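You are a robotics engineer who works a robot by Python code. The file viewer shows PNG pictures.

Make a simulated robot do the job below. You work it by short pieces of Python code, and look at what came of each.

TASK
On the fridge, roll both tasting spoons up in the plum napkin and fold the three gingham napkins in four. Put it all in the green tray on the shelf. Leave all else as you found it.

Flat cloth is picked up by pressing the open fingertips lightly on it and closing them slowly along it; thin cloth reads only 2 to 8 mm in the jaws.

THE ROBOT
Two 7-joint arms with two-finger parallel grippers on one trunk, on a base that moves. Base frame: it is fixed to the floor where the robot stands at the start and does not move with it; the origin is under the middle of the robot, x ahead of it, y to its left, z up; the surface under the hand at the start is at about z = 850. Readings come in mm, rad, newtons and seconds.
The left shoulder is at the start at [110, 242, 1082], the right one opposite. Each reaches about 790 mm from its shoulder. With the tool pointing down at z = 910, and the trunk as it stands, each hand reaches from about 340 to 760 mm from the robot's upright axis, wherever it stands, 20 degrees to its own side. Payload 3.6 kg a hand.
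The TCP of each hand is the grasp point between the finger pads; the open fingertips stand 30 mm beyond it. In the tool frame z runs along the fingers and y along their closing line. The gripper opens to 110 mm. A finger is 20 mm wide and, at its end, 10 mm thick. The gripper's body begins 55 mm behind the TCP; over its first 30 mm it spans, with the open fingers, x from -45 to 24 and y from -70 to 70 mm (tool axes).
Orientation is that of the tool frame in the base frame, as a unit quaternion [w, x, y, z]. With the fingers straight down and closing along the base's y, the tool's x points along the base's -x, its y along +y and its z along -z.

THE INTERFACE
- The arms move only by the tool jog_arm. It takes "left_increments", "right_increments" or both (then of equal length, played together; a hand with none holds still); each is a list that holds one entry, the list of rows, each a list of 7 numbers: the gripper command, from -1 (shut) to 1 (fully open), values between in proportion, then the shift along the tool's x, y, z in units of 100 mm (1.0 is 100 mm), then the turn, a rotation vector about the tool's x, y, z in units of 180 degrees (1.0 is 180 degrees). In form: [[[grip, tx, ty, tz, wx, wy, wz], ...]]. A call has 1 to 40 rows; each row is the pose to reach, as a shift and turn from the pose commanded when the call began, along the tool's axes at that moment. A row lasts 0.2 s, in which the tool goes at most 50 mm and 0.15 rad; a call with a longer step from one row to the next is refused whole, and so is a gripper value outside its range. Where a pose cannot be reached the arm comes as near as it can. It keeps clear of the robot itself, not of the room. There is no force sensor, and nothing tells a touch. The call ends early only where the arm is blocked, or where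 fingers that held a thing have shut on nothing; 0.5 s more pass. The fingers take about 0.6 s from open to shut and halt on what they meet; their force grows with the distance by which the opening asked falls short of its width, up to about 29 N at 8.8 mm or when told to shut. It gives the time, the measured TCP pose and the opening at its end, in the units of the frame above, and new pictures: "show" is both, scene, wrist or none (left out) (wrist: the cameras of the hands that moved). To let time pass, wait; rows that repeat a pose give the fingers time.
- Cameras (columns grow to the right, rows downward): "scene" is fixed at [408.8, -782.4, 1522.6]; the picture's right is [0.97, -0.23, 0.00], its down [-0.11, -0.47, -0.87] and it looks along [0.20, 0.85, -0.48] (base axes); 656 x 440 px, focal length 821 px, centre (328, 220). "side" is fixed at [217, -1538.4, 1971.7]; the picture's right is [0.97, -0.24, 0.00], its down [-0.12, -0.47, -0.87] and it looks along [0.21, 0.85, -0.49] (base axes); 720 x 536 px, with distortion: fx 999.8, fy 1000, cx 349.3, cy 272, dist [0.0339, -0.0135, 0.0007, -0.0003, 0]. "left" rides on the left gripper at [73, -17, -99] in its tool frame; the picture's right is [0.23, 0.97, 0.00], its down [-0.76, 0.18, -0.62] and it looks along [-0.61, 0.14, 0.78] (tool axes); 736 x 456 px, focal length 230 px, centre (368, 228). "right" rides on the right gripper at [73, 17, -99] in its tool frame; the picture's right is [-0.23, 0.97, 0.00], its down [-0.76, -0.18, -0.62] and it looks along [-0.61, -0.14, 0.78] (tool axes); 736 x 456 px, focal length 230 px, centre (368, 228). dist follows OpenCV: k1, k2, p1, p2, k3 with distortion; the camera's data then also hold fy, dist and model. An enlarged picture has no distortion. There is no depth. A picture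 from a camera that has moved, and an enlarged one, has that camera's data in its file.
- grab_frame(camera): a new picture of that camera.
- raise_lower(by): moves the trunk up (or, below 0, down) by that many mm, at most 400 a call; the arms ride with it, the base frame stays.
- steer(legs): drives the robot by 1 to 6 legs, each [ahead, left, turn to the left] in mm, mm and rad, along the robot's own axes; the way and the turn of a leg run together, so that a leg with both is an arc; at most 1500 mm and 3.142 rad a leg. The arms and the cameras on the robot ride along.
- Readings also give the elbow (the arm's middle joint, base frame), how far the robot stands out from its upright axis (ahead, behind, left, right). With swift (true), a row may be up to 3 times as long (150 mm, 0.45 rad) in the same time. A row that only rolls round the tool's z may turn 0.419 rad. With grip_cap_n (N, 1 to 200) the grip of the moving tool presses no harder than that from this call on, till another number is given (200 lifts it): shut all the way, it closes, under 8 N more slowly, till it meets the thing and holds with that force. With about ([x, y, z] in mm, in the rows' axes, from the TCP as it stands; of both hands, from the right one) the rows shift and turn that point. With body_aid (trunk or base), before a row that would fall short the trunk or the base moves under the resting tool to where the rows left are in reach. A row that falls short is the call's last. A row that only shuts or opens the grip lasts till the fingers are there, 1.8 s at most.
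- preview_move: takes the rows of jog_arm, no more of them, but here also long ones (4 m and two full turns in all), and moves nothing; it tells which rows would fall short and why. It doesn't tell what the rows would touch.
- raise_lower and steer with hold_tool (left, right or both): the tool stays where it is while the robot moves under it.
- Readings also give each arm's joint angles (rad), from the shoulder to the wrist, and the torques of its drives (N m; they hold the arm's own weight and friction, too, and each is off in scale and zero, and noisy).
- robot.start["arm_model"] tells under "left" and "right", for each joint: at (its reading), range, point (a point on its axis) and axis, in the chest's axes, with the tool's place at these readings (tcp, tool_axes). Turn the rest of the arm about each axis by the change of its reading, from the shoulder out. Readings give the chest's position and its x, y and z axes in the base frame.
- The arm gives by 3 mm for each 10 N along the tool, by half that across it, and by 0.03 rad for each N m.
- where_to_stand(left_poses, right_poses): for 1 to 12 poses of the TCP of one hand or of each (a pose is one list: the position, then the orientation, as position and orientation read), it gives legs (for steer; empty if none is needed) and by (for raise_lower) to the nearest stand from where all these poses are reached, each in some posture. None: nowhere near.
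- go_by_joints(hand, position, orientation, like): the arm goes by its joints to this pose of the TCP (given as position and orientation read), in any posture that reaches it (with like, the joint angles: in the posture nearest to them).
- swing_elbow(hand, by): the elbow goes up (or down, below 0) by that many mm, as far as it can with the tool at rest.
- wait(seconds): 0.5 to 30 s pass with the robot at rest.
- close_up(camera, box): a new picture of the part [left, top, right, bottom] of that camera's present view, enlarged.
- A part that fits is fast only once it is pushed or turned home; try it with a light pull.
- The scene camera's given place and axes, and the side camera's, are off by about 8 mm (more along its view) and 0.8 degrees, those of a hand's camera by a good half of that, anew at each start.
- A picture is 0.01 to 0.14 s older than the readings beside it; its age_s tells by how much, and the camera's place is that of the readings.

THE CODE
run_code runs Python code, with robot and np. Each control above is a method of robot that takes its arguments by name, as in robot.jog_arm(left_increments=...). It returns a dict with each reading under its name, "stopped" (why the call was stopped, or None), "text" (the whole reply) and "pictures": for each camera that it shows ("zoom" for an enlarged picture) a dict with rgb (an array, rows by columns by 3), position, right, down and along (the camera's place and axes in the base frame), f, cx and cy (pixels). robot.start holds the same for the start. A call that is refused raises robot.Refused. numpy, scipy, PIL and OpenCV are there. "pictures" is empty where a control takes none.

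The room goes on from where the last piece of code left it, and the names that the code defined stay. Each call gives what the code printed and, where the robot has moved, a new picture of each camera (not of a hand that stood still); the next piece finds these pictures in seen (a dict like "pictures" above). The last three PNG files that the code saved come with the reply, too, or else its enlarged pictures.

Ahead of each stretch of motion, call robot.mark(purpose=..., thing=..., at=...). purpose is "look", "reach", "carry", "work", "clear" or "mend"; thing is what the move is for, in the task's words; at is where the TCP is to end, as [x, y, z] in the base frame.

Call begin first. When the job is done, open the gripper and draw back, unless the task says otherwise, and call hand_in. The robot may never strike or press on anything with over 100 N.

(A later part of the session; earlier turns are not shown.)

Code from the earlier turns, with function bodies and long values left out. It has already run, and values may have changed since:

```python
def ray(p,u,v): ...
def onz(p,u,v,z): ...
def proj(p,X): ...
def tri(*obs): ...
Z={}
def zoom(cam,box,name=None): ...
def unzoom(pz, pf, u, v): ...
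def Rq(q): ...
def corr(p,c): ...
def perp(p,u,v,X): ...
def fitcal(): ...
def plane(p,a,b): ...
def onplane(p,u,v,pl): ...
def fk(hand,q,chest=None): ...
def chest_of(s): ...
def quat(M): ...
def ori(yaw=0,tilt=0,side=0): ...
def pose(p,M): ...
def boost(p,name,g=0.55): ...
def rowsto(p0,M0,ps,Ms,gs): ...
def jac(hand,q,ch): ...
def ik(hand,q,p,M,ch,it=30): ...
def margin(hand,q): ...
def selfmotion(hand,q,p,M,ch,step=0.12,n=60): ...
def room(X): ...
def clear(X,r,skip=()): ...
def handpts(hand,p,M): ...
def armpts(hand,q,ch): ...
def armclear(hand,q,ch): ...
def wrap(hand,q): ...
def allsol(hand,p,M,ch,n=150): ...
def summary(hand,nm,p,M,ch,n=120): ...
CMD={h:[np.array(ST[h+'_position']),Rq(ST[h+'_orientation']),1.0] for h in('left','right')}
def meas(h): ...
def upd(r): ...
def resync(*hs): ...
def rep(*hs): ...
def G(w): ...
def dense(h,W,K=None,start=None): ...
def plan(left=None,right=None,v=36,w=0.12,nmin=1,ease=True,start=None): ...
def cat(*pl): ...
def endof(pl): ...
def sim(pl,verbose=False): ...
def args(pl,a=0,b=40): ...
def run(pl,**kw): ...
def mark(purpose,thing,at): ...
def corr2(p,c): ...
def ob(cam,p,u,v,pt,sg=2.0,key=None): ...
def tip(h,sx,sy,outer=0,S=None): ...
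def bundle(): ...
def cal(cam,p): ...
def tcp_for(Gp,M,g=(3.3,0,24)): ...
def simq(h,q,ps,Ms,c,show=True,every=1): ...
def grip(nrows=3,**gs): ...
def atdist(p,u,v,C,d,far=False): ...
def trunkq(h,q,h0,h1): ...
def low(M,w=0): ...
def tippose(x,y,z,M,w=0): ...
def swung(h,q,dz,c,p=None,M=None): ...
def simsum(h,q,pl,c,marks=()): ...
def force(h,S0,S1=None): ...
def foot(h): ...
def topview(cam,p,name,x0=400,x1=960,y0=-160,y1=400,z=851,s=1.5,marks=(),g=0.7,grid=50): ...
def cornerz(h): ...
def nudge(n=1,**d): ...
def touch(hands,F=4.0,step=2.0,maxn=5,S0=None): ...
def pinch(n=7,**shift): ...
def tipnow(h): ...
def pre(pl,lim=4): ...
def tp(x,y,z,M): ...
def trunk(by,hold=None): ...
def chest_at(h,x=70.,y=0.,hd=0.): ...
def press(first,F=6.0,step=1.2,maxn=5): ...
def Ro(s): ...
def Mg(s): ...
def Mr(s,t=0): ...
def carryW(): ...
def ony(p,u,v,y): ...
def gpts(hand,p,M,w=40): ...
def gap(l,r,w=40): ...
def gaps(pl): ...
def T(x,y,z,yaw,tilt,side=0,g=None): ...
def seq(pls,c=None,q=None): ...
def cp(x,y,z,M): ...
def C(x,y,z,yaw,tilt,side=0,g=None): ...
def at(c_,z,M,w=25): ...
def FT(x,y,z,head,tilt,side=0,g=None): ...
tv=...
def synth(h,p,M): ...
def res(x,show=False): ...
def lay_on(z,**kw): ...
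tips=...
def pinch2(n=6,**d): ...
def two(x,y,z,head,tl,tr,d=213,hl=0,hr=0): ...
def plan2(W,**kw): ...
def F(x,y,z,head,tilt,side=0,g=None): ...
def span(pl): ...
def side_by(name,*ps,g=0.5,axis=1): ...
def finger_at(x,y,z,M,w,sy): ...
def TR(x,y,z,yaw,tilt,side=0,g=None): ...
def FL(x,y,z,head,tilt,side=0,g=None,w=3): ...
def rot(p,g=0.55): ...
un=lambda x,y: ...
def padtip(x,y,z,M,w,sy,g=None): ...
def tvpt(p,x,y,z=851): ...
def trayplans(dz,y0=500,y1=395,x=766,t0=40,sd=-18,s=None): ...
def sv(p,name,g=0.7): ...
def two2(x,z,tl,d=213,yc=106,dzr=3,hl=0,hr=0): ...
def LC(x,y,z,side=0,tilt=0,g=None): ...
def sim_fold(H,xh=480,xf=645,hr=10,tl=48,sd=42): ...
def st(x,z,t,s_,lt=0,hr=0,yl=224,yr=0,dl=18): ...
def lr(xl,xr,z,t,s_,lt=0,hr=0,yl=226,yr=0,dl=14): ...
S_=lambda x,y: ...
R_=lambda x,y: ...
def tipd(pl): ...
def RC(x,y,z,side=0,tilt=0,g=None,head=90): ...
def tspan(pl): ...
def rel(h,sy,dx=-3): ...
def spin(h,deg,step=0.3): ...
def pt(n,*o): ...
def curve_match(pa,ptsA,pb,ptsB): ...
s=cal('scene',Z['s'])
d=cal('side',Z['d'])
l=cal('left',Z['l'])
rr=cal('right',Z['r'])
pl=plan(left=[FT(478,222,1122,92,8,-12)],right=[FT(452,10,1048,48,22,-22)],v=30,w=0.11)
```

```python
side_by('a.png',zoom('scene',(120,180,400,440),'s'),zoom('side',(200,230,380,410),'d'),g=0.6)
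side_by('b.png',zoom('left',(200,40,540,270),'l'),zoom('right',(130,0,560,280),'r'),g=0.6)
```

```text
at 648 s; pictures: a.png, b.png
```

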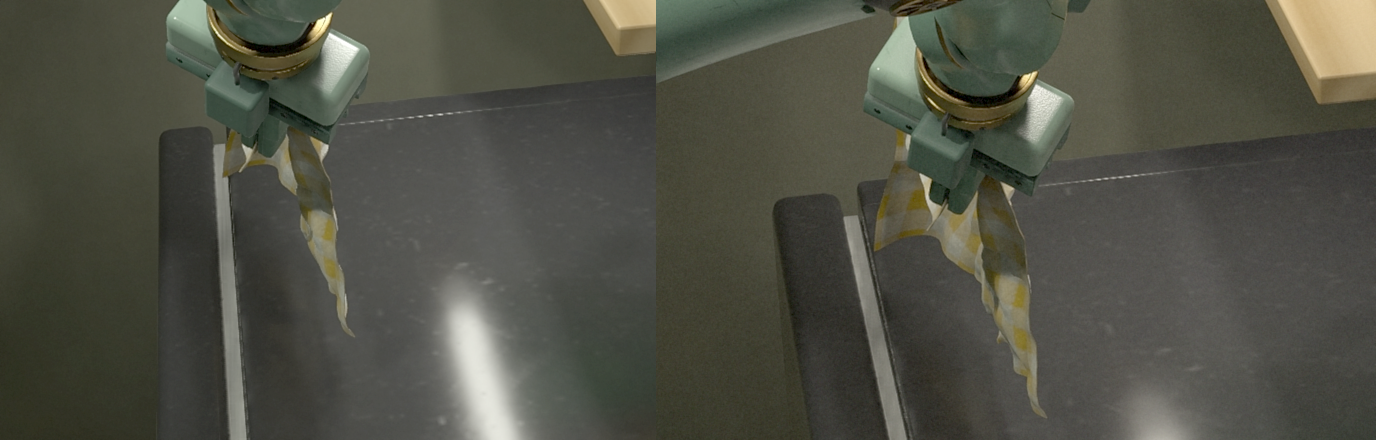

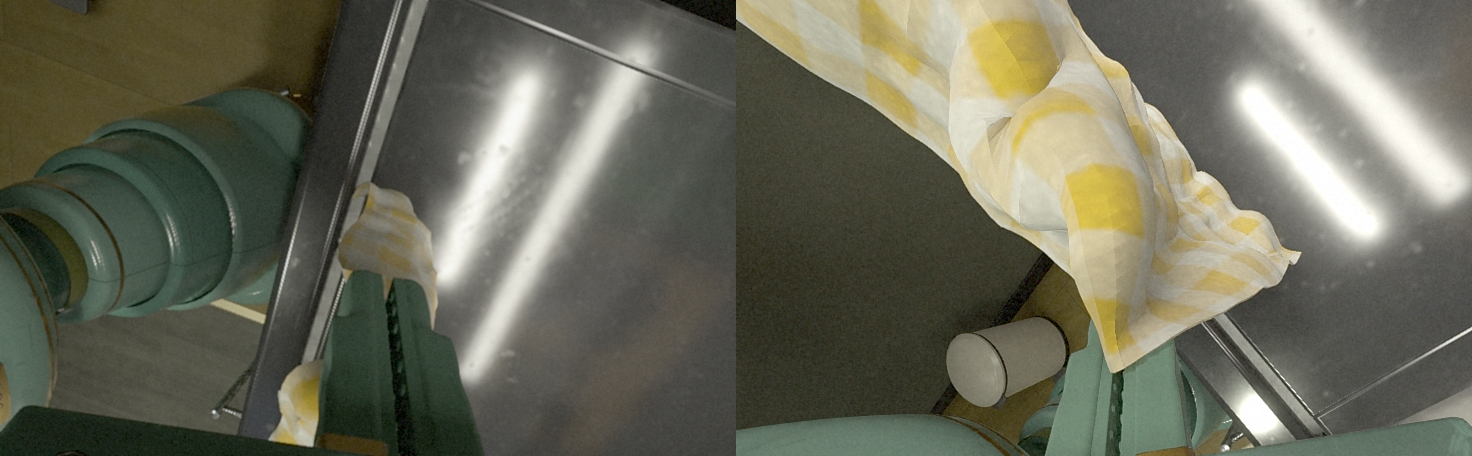

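```python
s=cal('scene',Z['s']); d=cal('side',Z['d']); l=cal('left',Z['l']); rr=cal('right',Z['r'])
pt('F',(s,223,177),(d,218,250)); pt('Q',(s,354,337),(d,391,418),(rr,563,252))
pl=plan(left=[FT(515,222,1092,92,8,-5),FT(570,220,1040,92,8,12),FT(630,216,978,92,8,32),FT(675,212,925,92,8,44),FT(702,210,890,92,8,48)],
        right=[FT(482,12,1015,48,24,-16),FT(535,8,970,46,28,-6),FT(585,4,925,44,34,4),FT(622,2,893,42,38,8),FT(640,0,878,42,40,10)],v=36,w=0.12)
print(tspan(pl),gaps(pl)); print(pre(pl))
```

```text
F [430.  214.3 891.5] [0.6, 0.6]
Q [502.5 -10.2 890.8] [0.6, 1.9, 2.5]
[226, 226, 226, 226, 226, 225, 224, 222, 220, 219, 219, 219] 106.3
sim left 12 margin (0.32, 5, 0) {'shelf': (30, 5)} end q [ 1.12  0.55 -1.57  1.39  0.55 -1.15  0.07] elb [ 356.  380. 1144.]
sim right 12 margin (-0.25, 3, 5) {} end q [ 1.65  0.02 -2.5   1.39  0.61 -0.57 -1.23] elb [ 426. -231. 1265.]
True
at 648 s; pictures: scene, side
```

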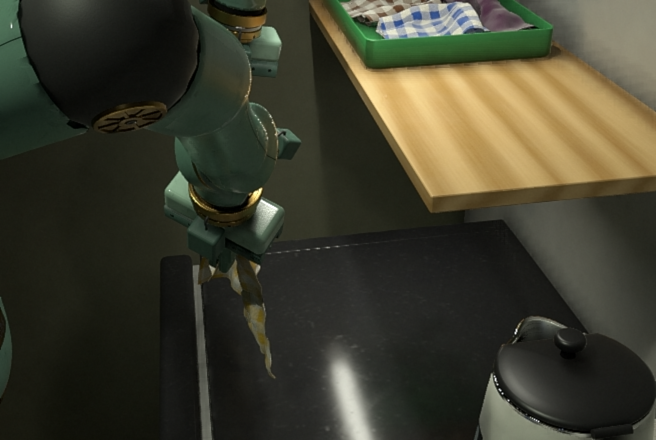

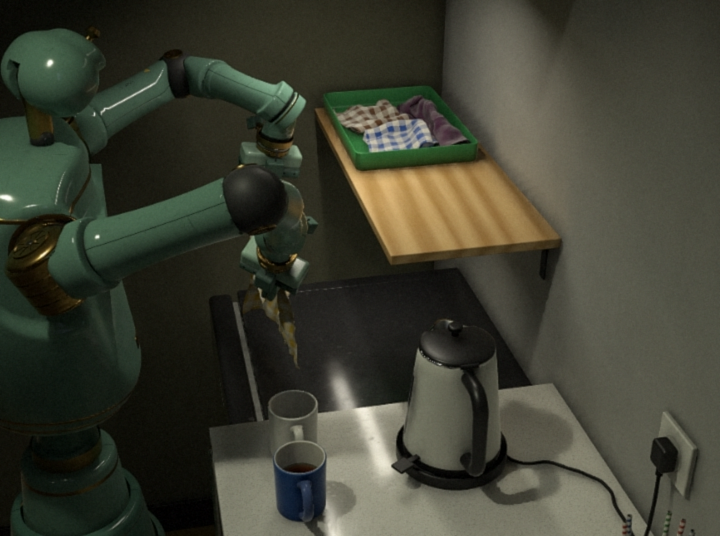

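```python
pl=plan(left=[FT(503,222,1078,92,8,-6),FT(566,220,1046,92,8,12),FT(636,216,986,92,8,34),FT(686,212,927,92,8,45),FT(716,210,890,92,8,48)],
        right=[FT(456,12,1003,46,14,-13),FT(520,9,988,42,15,0),FT(585,5,946,38,26,10),FT(632,2,898,35,33,14),FT(655,0,879,35,35,14)],v=36,w=0.12)
print(tspan(pl),gaps(pl))
if pre(pl):
    mark('carry','yellow gingham napkin: lay it flat on the fridge',pl['left'][0][-1]); r=run(pl)
    side_by('a.png',zoom('scene',(170,220,480,440),'s'),zoom('side',(220,260,440,410),'d'),g=0.55)
```

```text
[226, 227, 228, 226, 224, 222, 222, 221, 220, 219, 219, 219, 219] 84.9
sim left 13 margin (0.3, 5, 0) {'shelf': (30, 6)} end q [ 1.13  0.52 -1.58  1.32  0.56 -1.1   0.04] elb [ 362.  371. 1146.]
sim right 13 margin (0.05, 3, 3) {} end q [ 1.65 -0.08 -2.49  1.26 -2.46  0.7   1.35] elb [ 423. -198. 1264.]
left p [692.3 206.  911.2] err [-1.5 -0.4  1.3] rot 0.004 w 2.0 q [ 1.14  0.53 -1.59  1.34  0.57 -1.11  0.04] elb [ 362.  374. 1147.] ('fridge', 47)
right p [636.8  -3.4 902.1] err [-0.4  0.2 -0.7] rot 0.004 w 1.7 q [ 1.59 -0.02 -2.36  1.27 -2.51  0.78  1.22] elb [ 424. -216. 1248.] ('fridge', 63)
t 651.1 chest [94.1, 0.1, 1286.0] base [70.2, -1.0, 0.0]
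at 651 s; pictures: scene, right, left, side, a.png
```

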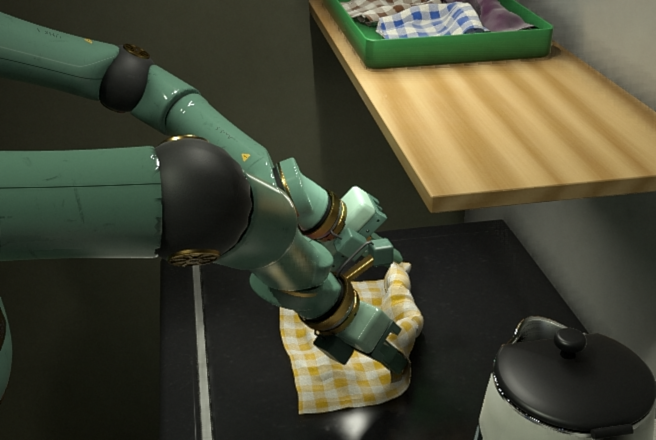

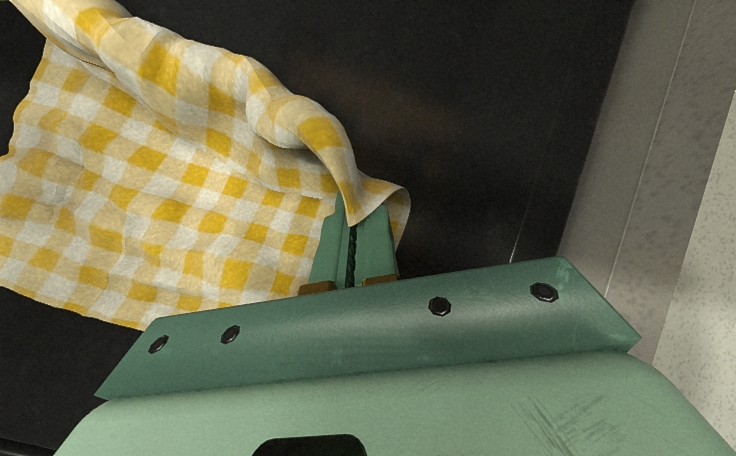

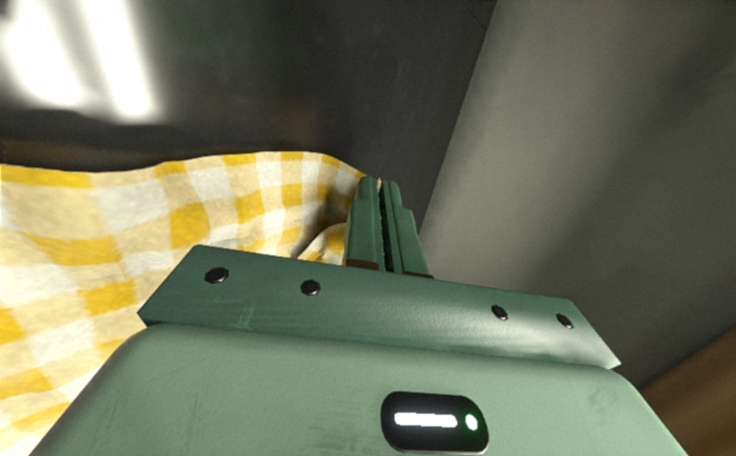

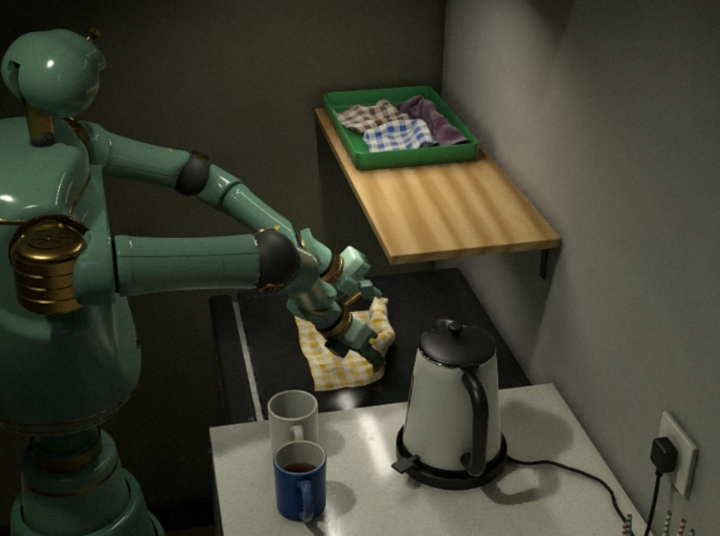

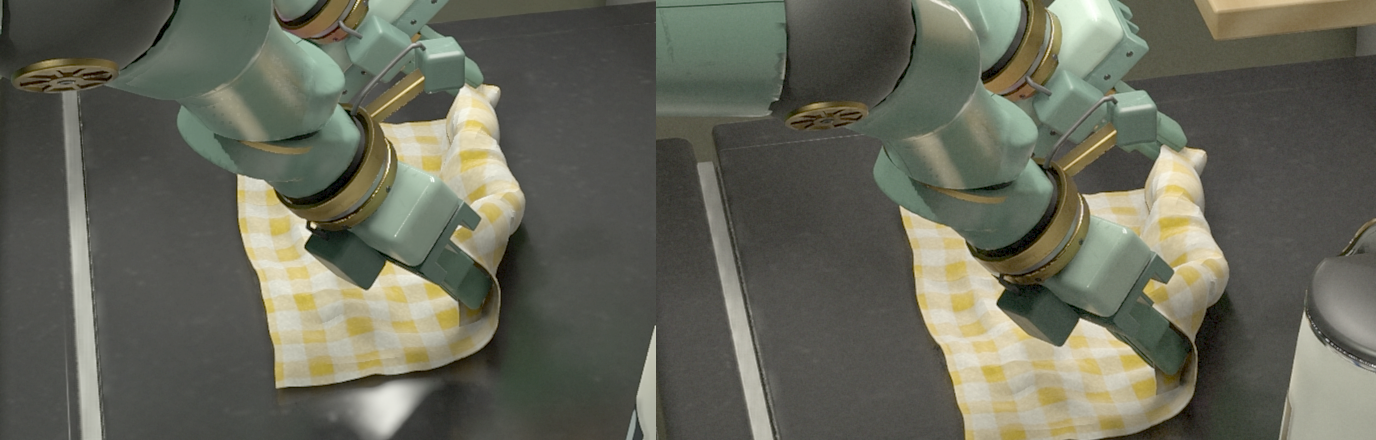

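```python
pL,ML_,_=CMD['left']; pR,MR_,_=CMD['right']
p0=plan(left=[(pL,ML_,G(22))],right=[(pR,MR_,G(22))])
p1=plan(left=[(pL-ML_[:,2]*40+[0,8,0],ML_,G(24)),F(625,222,935,55,22,28,G(30)),F(565,208,925,20,30,8,G(36)),F(538,198,892,0,30,0,G(38))],
        right=[(pR-MR_[:,2]*45,MR_,G(24)),F(585,-12,930,20,33,7,G(30)),F(548,-10,920,7,31,2,G(36)),F(530,-8,895,0,30,0,G(38))],v=36,w=0.13,start=endof(p0))
print(gaps(p1))
if pre(cat(p0,p1)):
    mark('clear','yellow gingham napkin: let go of the far edge',pL); r=run(p0)
    mark('reach','yellow gingham napkin: the two near corners',p1['left'][0][-1]); r=run(p1)
    tv(480,780,-80,280,s=1.9,z=850,name='a.png',g=0.75)
    side_by('b.png',zoom('scene',(170,220,480,440),'s'),zoom('side',(220,260,440,410),'d'),g=0.55)
```

```text
66.6
sim left 18 margin (0.54, 4, 15) {} end q [ 1.4   0.78 -1.95  1.97  0.94 -1.27 -1.21] elb [ 345.  441. 1216.]
sim right 18 margin (0.21, 3, 0) {} end q [ 1.67  0.04 -2.26  1.71 -2.6   1.23  1.71] elb [ 426. -231. 1275.]
left p [692.8 205.9 910.7] err [-1.  -0.5  0.8] rot 0.006 w 21.8 q [ 1.14  0.52 -1.59  1.34  0.57 -1.11  0.04] elb [ 362.  373. 1147.] ('fridge', 46)
right p [636.5  -2.9 902.1] err [-0.7  0.7 -0.7] rot 0.006 w 21.8 q [ 1.59 -0.02 -2.36  1.27 -2.51  0.78  1.22] elb [ 424. -216. 1248.] ('fridge', 63)
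t 651.6 chest [94.0, 0.1, 1286.0] base [70.3, -1.0, 0.0]
left p [530.6 197.7 923.5] err [-1.1 -0.3  0.5] rot 0.002 w 37.0 q [ 1.39  0.78 -1.94  1.97  0.94 -1.28 -1.21] elb [ 343.  442. 1215.] ('wallL', 81)
right p [523.5  -7.6 924.7] err [-0.2  0.4 -1.3] rot 0.002 w 38.0 q [ 1.66  0.04 -2.25  1.71 -2.62  1.24  1.7 ] elb [ 426. -233. 1271.] ('fridge', 105)
t 655.9 chest [93.9, -0.1, 1286.9] base [70.3, -1.0, 0.0]
at 656 s; pictures: scene, right, left, side, a.png, b.png
```

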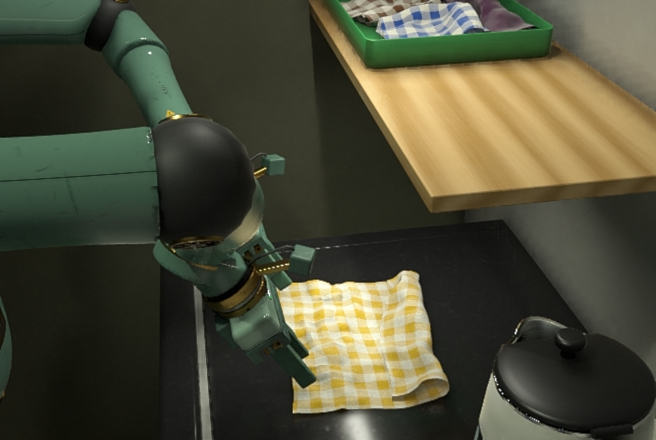

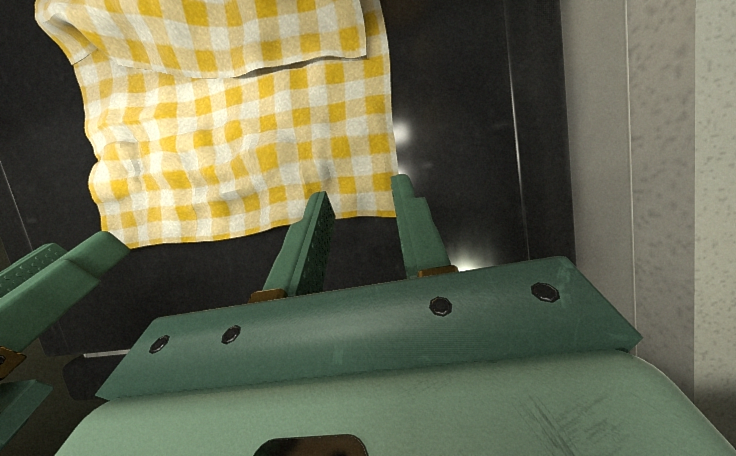

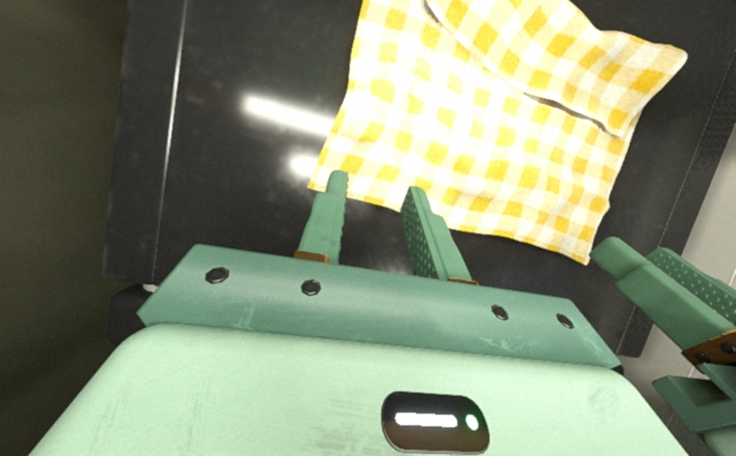

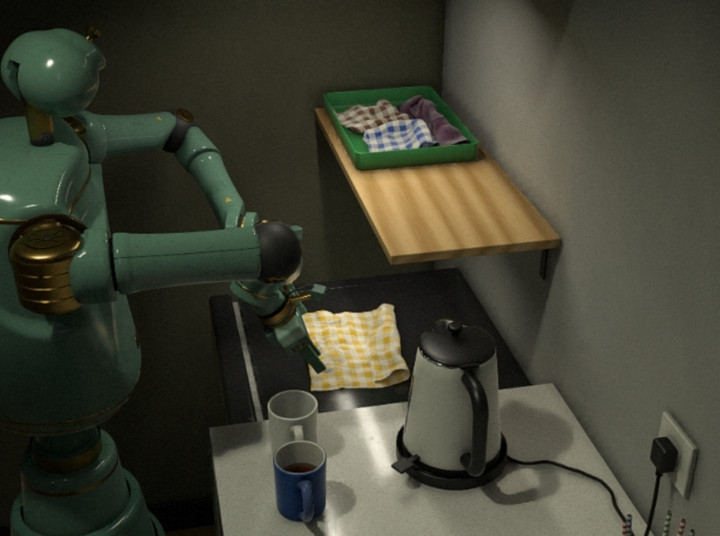

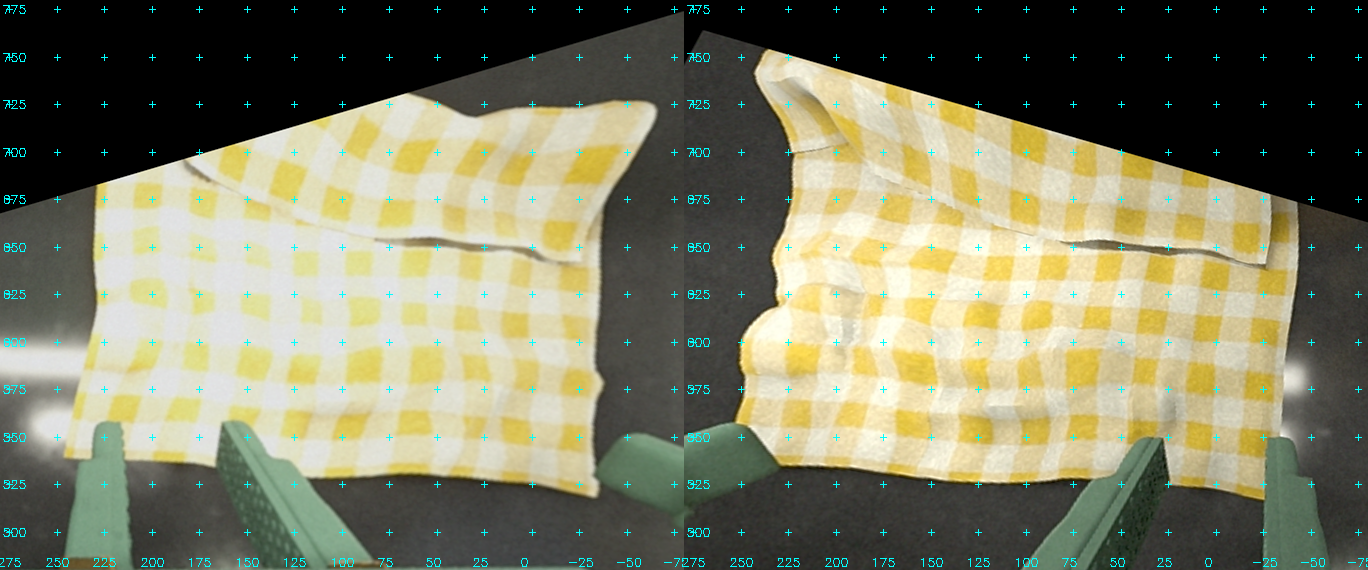

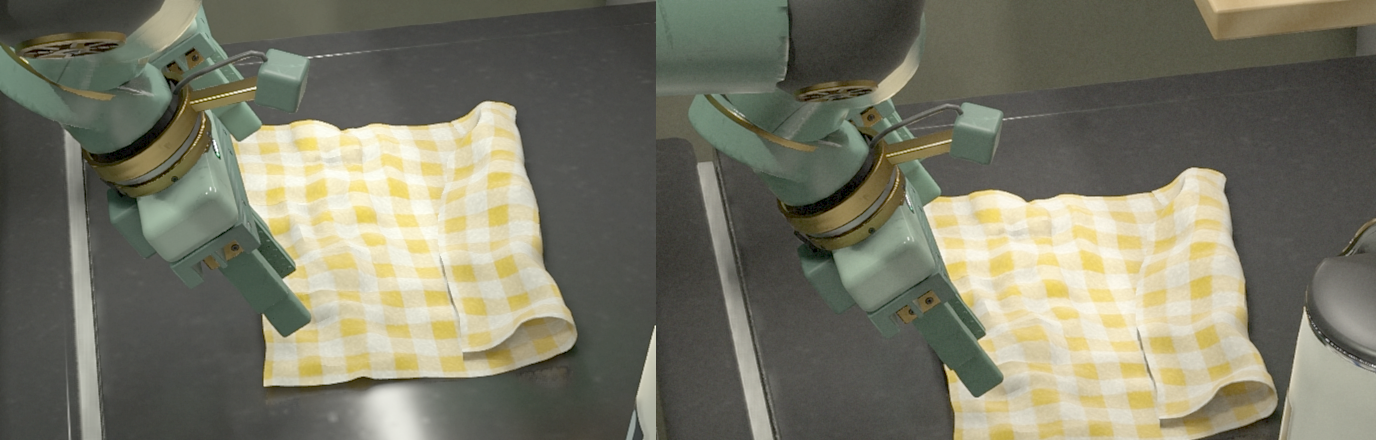

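```python
g=G(35)
pl=plan(left=[F(548,216,865,-5,30,0,g),F(550,218,844.3,-5,30,0,g)],right=[F(530,-10,868,-5,30,0,g),F(531,-11,848.3,-5,30,0,g)],v=20)
if pre(pl):
    mark('reach','yellow gingham napkin: the two near corners',pl['left'][0][-1]); r=run(pl)
    tips('a.png',box=(280,120,470,245),g=0.8)
```

```text
sim left 5 margin (0.57, 4, 0) {} end q [ 1.31  0.78 -1.97  1.81  0.8  -1.04 -1.39] elb [ 337.  442. 1197.]
sim right 5 margin (0.2, 5, 4) {} end q [ 1.54  0.   -2.28  1.57 -2.66  1.24  1.76] elb [ 422. -221. 1234.]
left p [542.8 217.8 878.3] err [-0.9 -0.8  3. ] rot 0.003 w 34.0 q [ 1.31  0.78 -1.96  1.82  0.8  -1.04 -1.39] elb [ 336.  443. 1198.] ('fridge', 59)
right p [524.   -9.4 881.2] err [-0.7  1.   1.9] rot 0.004 w 34.6 q [ 1.54 -0.   -2.29  1.58 -2.65  1.24  1.78] elb [ 422. -218. 1237.] ('fridge', 61)
t 657.5 chest [92.8, 0.2, 1287.9] base [70.3, -1.0, 0.0]
at 658 s; pictures: scene, right, left, side, a.png
```

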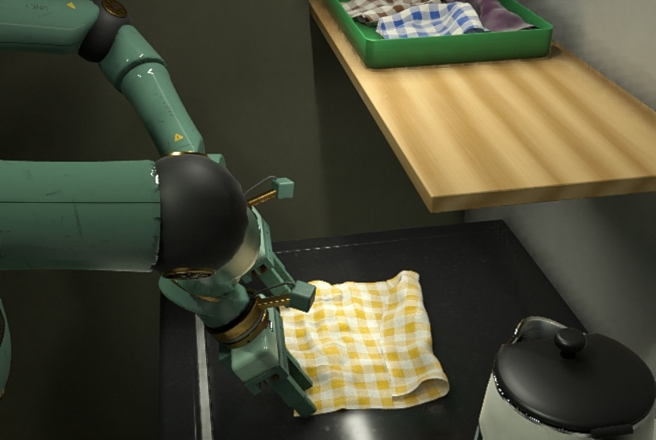

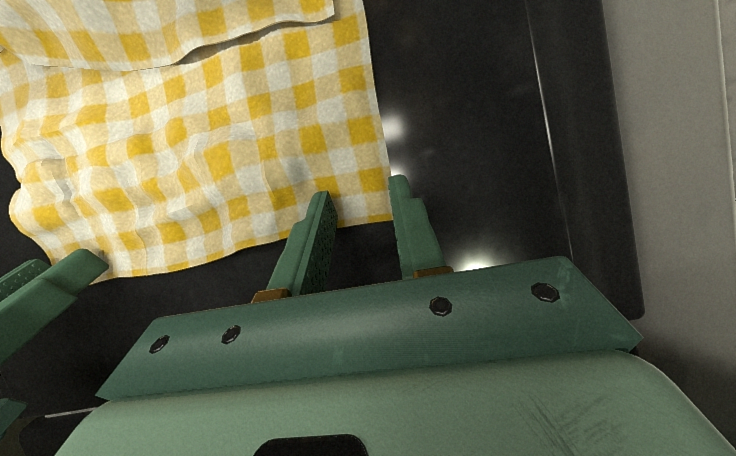

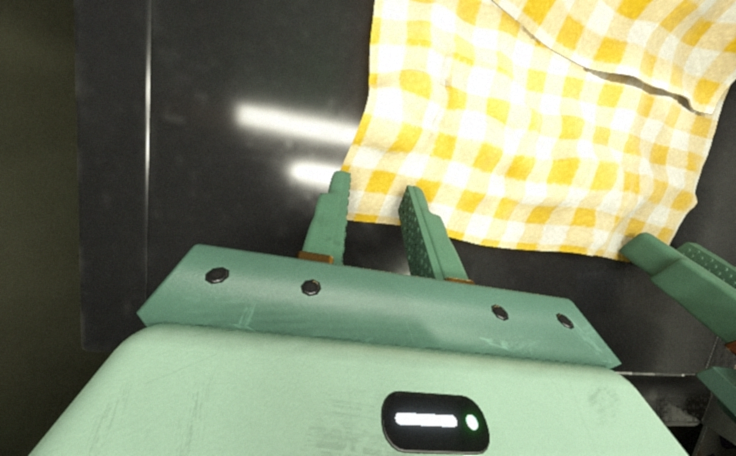

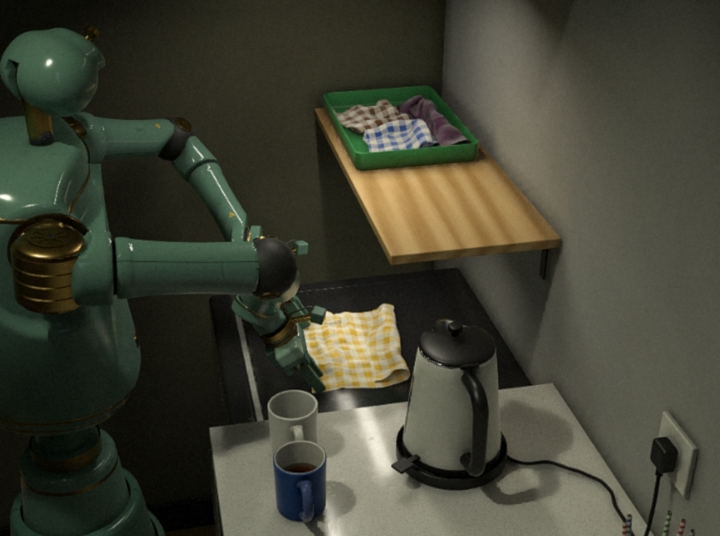

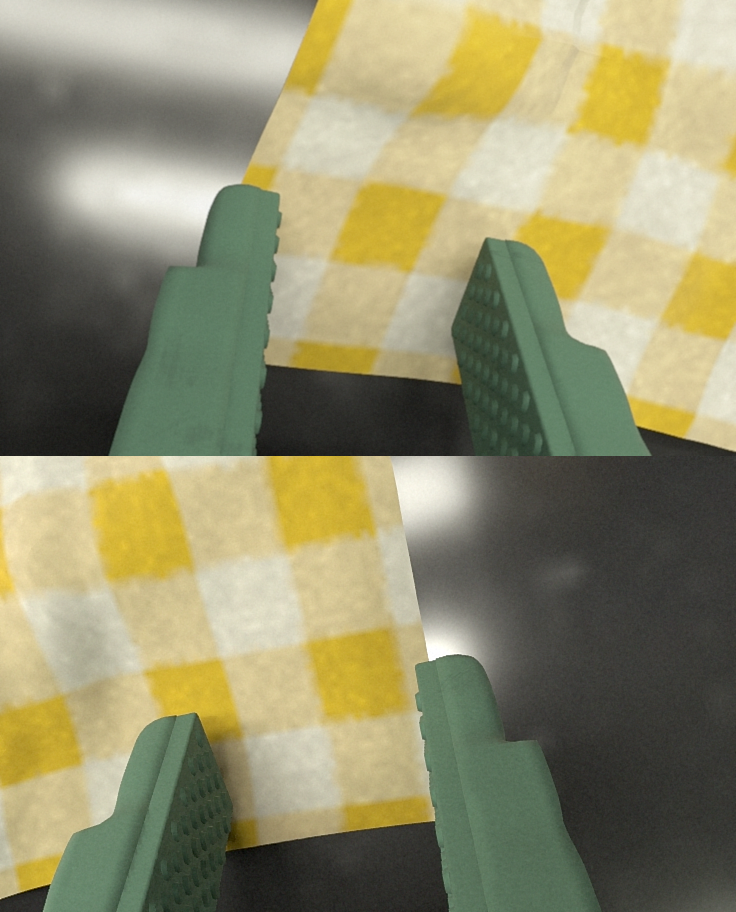

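```python
ws=np.array([28,21,14,7,0,0.]); pl={}
for h,sg in(('left',-1),('right',1)):
    p,M,g=CMD[h]; u=M[:,1]*np.sign(M[1,1])
    pl[h]=(np.array([p+sg*u*(35-max(w,2))/2+[0,0,0.1*i] for i,w in enumerate(ws)]),np.array([M]*len(ws)),np.array([G(w) for w in ws]))
print(gaps(pl))
mark('work','yellow gingham napkin: pinch both near corners',pl['left'][0][-1]); r=run(pl)
tips('a.png',box=(280,120,470,245),g=0.8)
```

```text
56.9
left p [541.3 201.7 878.4] err [-0.9 -0.4  2.6] rot 0.01 w 2.0 q [ 1.3   0.75 -1.96  1.82  0.8  -1.09 -1.35] elb [ 342.  434. 1193.] ('fridge', 58)
right p [525.3   6.4 881.2] err [-0.8  0.4  1.4] rot 0.005 w 1.7 q [ 1.53 -0.04 -2.27  1.53 -2.63  1.24  1.75] elb [ 420. -206. 1233.] ('fridge', 61)
t 659.0 chest [92.7, 0.0, 1287.7] base [70.3, -1.0, 0.0]
at 659 s; pictures: scene, right, left, side, a.png
```

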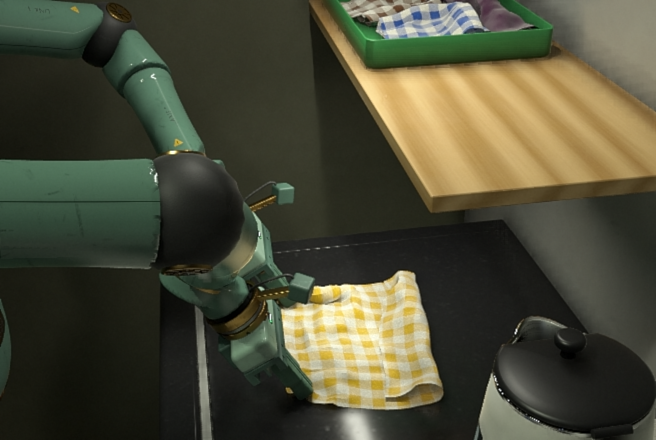

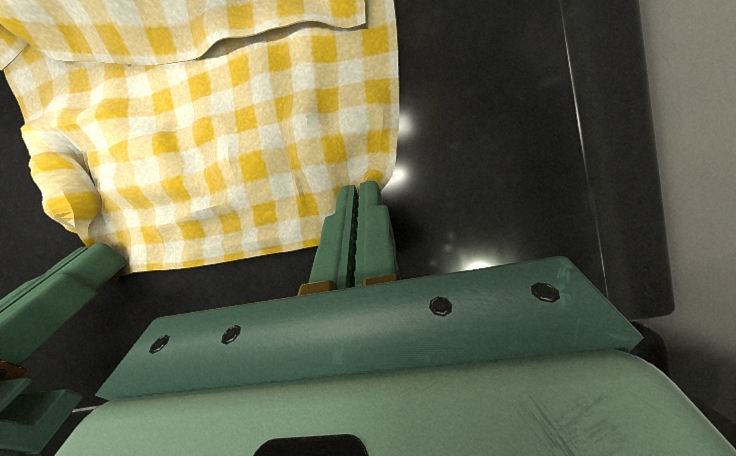

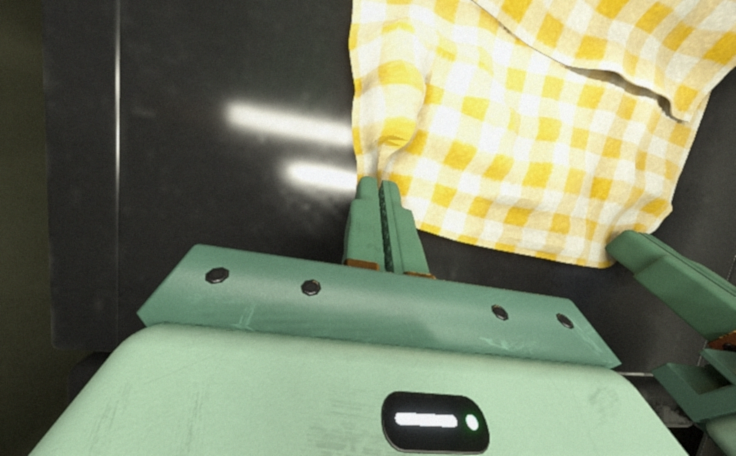

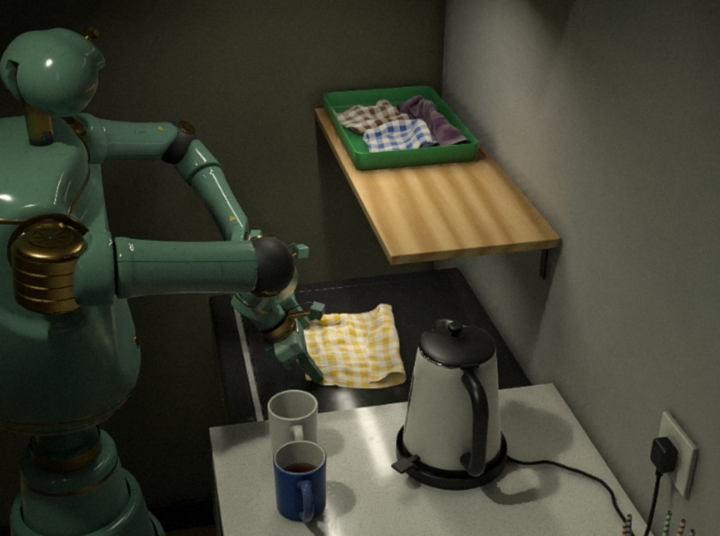

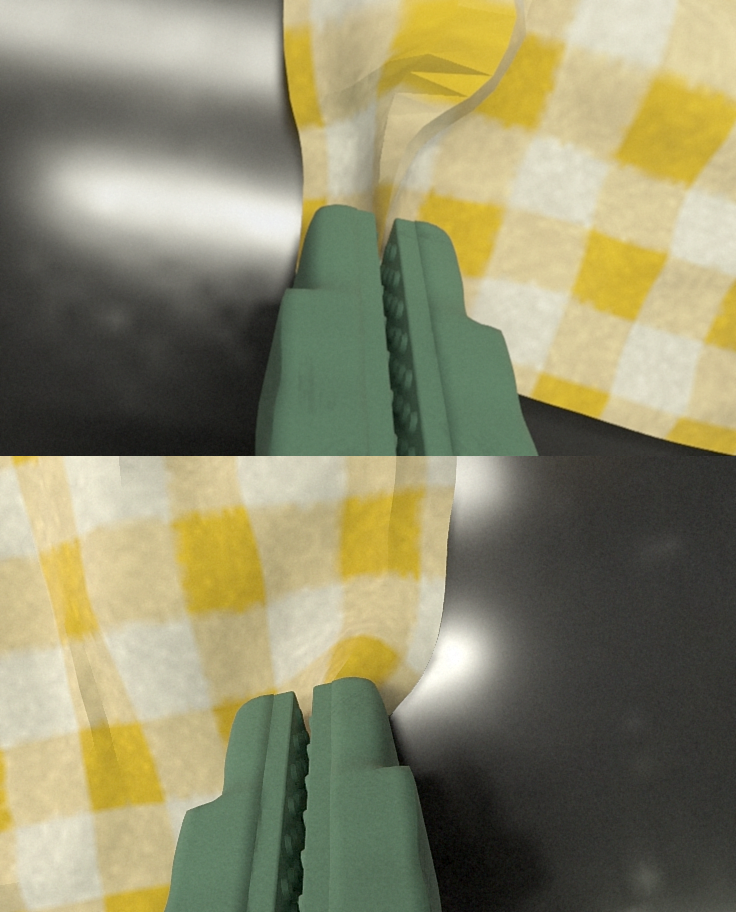

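```python
def tipF(h): return CMD[h][0]+CMD[h][1]@[-10,0,30]
print(tipF('left'),tipF('right'))
pl=plan(left=[F(547,202,875,-4,29),F(535,203,945,-2,25)],right=[F(533,6,878,-4,29),F(528,6,947,-2,25)],v=26)
print(span(pl))
if pre(pl):
    mark('work','yellow gingham napkin: lift it by two corners',pl['left'][0][-1]); r=run(pl)
    tips('a.png',box=(260,90,500,245),g=0.8)
    side_by('b.png',zoom('scene',(170,220,480,440),'s'),zoom('side',(220,260,440,410),'d'),g=0.55)
```

```text
[548.562 201.563 844.8  ] [532.438   5.437 848.8  ]
[197, 197, 197, 197, 197, 197]
sim left 6 margin (0.49, 4, 5) {} end q [ 1.54  0.83 -1.92  2.02  1.22 -1.31 -1.37] elb [ 342.  452. 1254.]
sim right 6 margin (0.26, 5, 0) {} end q [ 1.76  0.05 -2.15  1.71 -2.37  1.27  1.55] elb [ 425. -234. 1308.]
left p [531.3 202.5 977.1] err [-0.1 -0.6  0.7] rot 0.002 w 2.0 q [ 1.54  0.83 -1.91  2.04  1.23 -1.33 -1.36] elb [ 342.  453. 1252.] ('wallL', 70)
right p [523.6   7.  978.2] err [-0.8  0.9 -0.2] rot 0.006 w 1.7 q [ 1.77  0.05 -2.15  1.72 -2.37  1.27  1.56] elb [ 426. -233. 1308.] ('shelf', 82)
t 660.7 chest [93.8, 0.1, 1287.0] base [70.2, -1.0, 0.0]
at 661 s; pictures: scene, right, left, side, a.png, b.png
```

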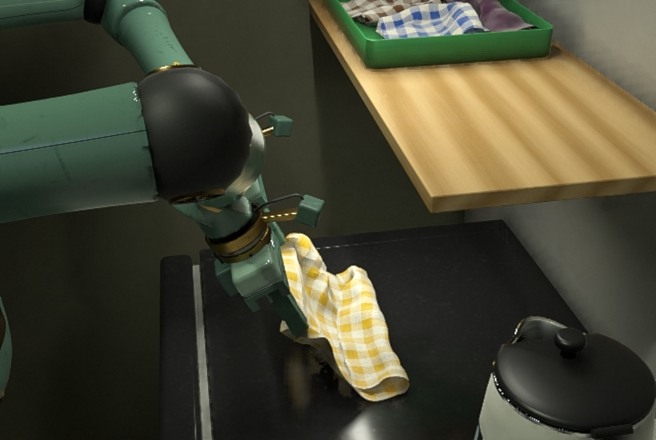

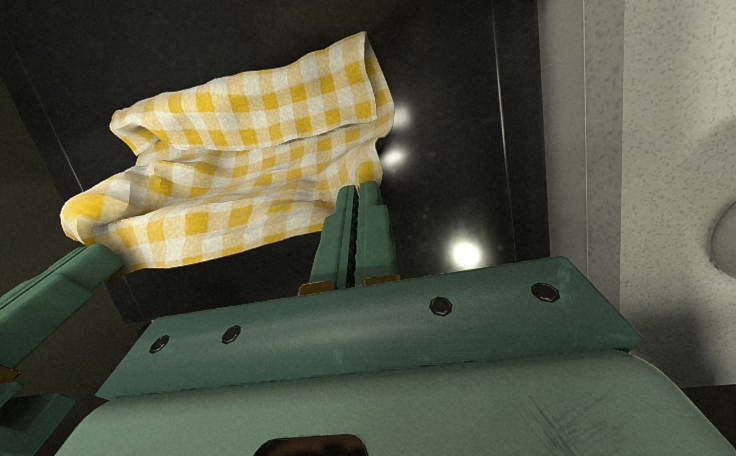

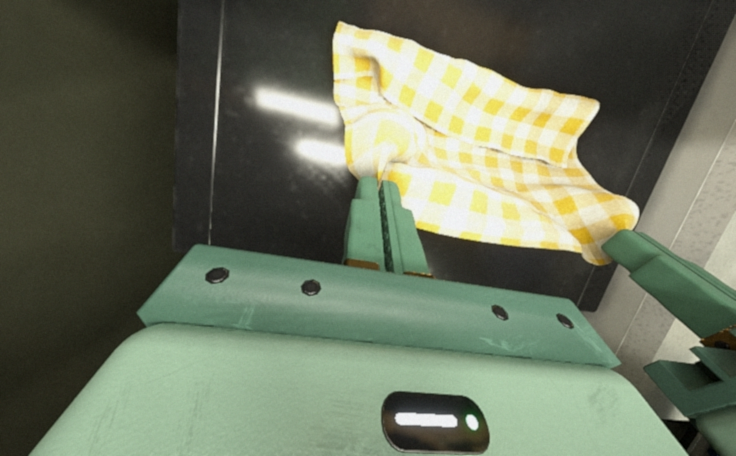

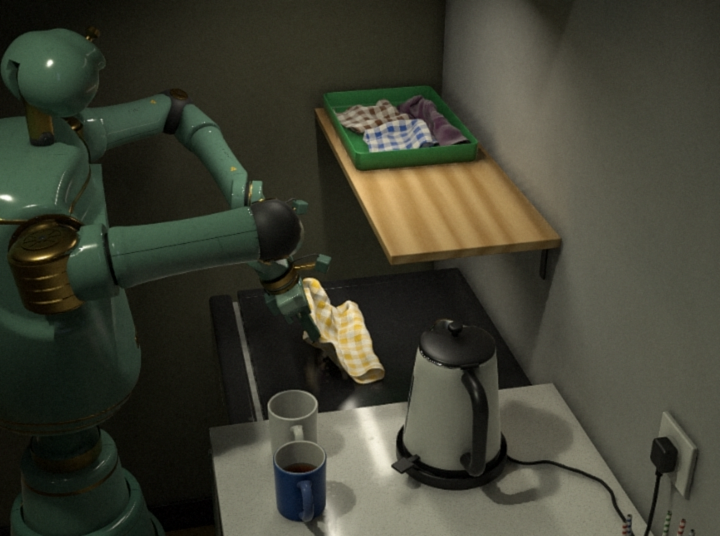

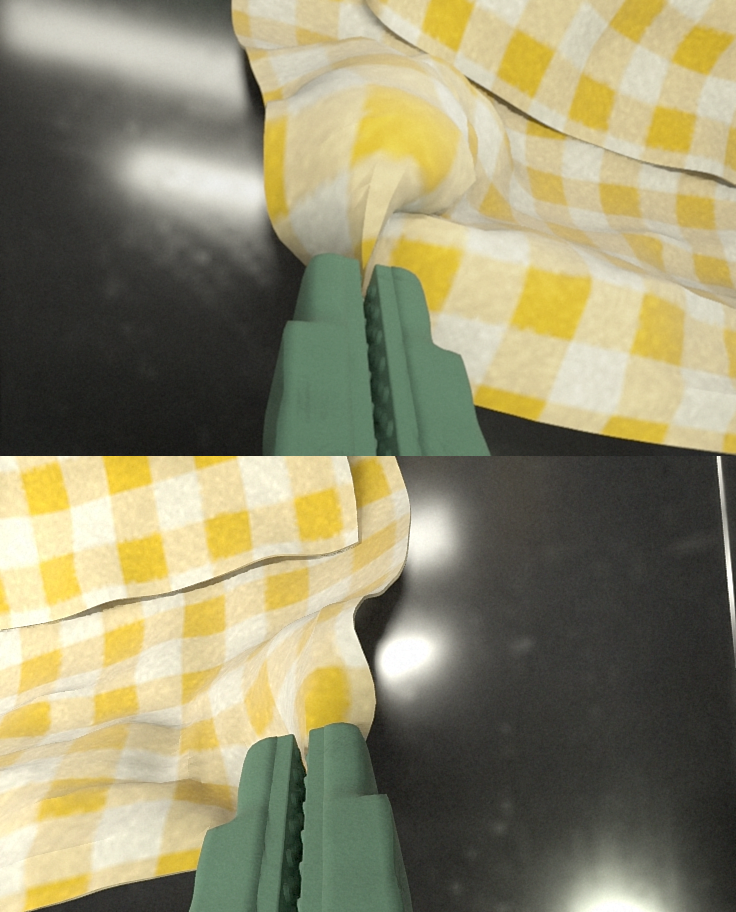

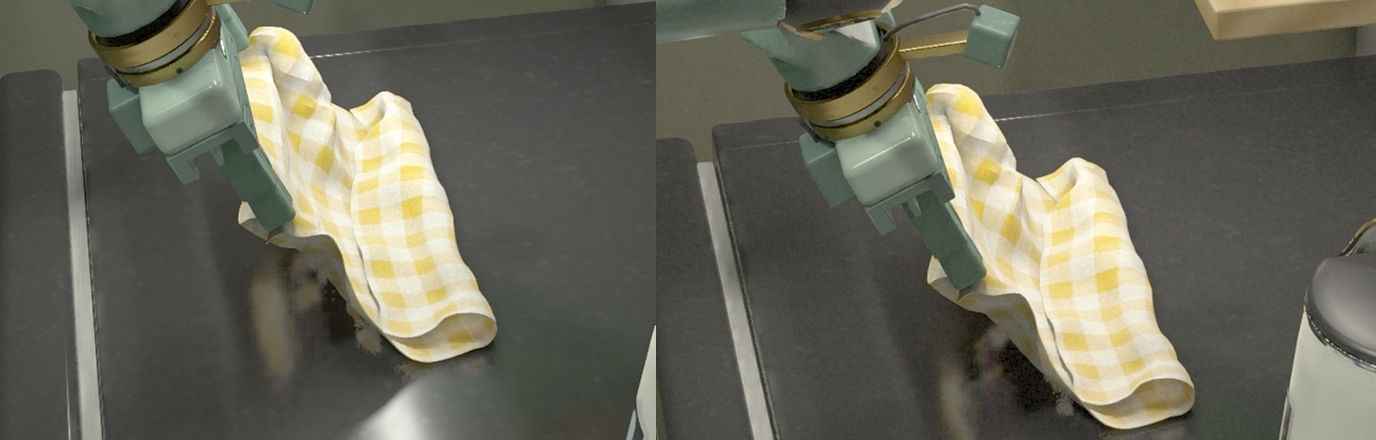

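```python
pl=plan(left=[F(505,203,1050,0,16),F(462,203,1140,0,3)],right=[F(503,6,1051,0,16),F(462,6,1141,0,3)],v=34)
print(span(pl),gaps(pl))
if pre(pl):
    mark('work','yellow gingham napkin: let it hang from two corners',pl['left'][0][-1]); r=run(pl)
```

```text
[197, 197, 197, 197, 197, 197, 197, 197] 57.0
sim left 8 margin (0.39, 4, 3) {} end q [ 2.08  0.85 -1.84  2.07  2.35 -1.77 -1.42] elb [ 322.  457. 1375.]
sim right 8 margin (0.44, 3, 0) {} end q [ 2.1   0.18 -1.84  1.73 -1.67  1.59  0.98] elb [ 397. -271. 1416.]
left p [ 469.   202.3 1171.7] err [-1.4 -0.7  1.2] rot 0.005 w 2.0 q [ 2.09  0.85 -1.84  2.08  2.36 -1.77 -1.41] elb [ 321.  458. 1376.] ('wallL', 65)
right p [ 470.3    7.  1171.2] err [-0.1  1.  -0.3] rot 0.003 w 1.7 q [ 2.09  0.19 -1.82  1.74 -1.69  1.61  0.98] elb [ 398. -272. 1412.] ('shelf', 111)
t 663.2 chest [94.3, 0.3, 1286.0] base [70.2, -1.0, 0.0]
at 664 s; pictures: scene, right, left, side
```

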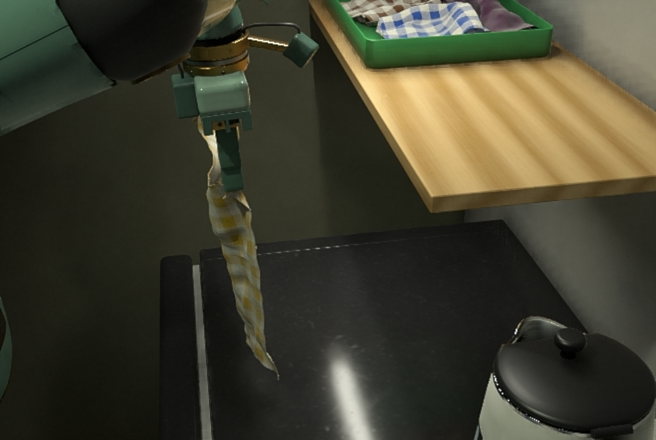

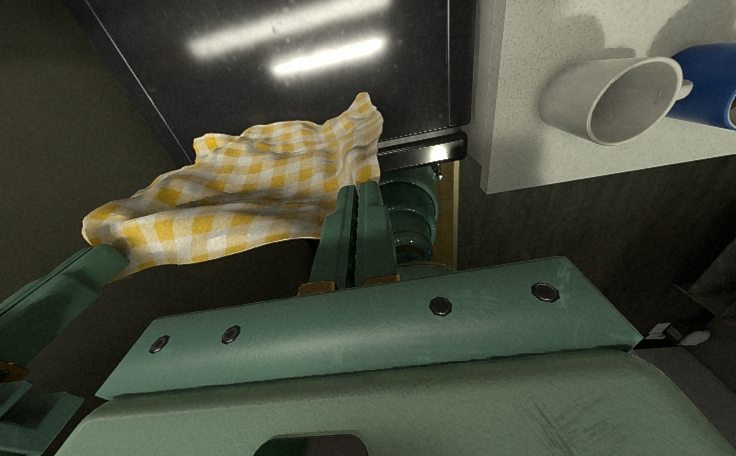

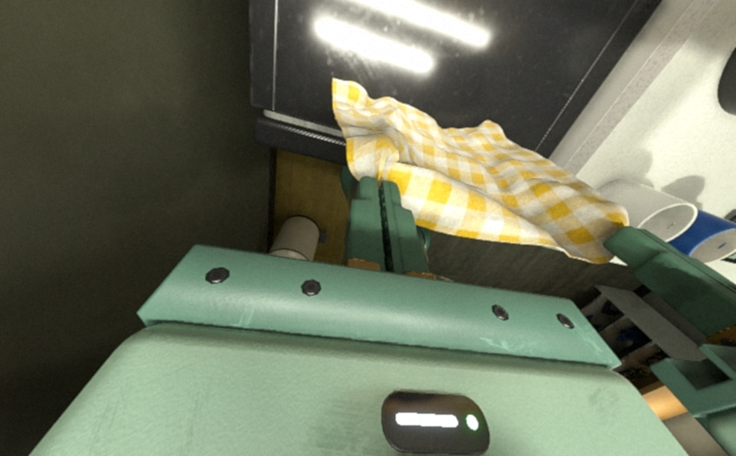

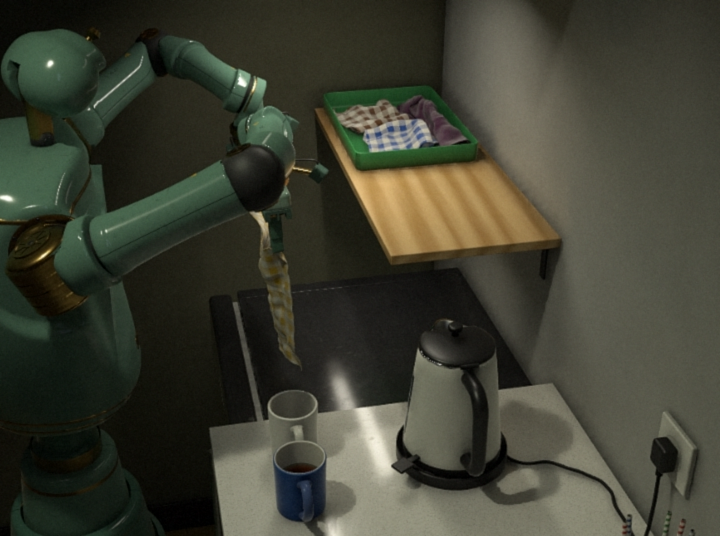

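```python
side_by('a.png',zoom('scene',(100,120,400,440),'s'),zoom('side',(180,190,380,410),'d'),g=0.6)
side_by('b.png',zoom('left',(250,40,650,300),'l'),zoom('right',(80,40,480,300),'r'),g=0.7)
```

```text
at 666 s; pictures: a.png, b.png
```

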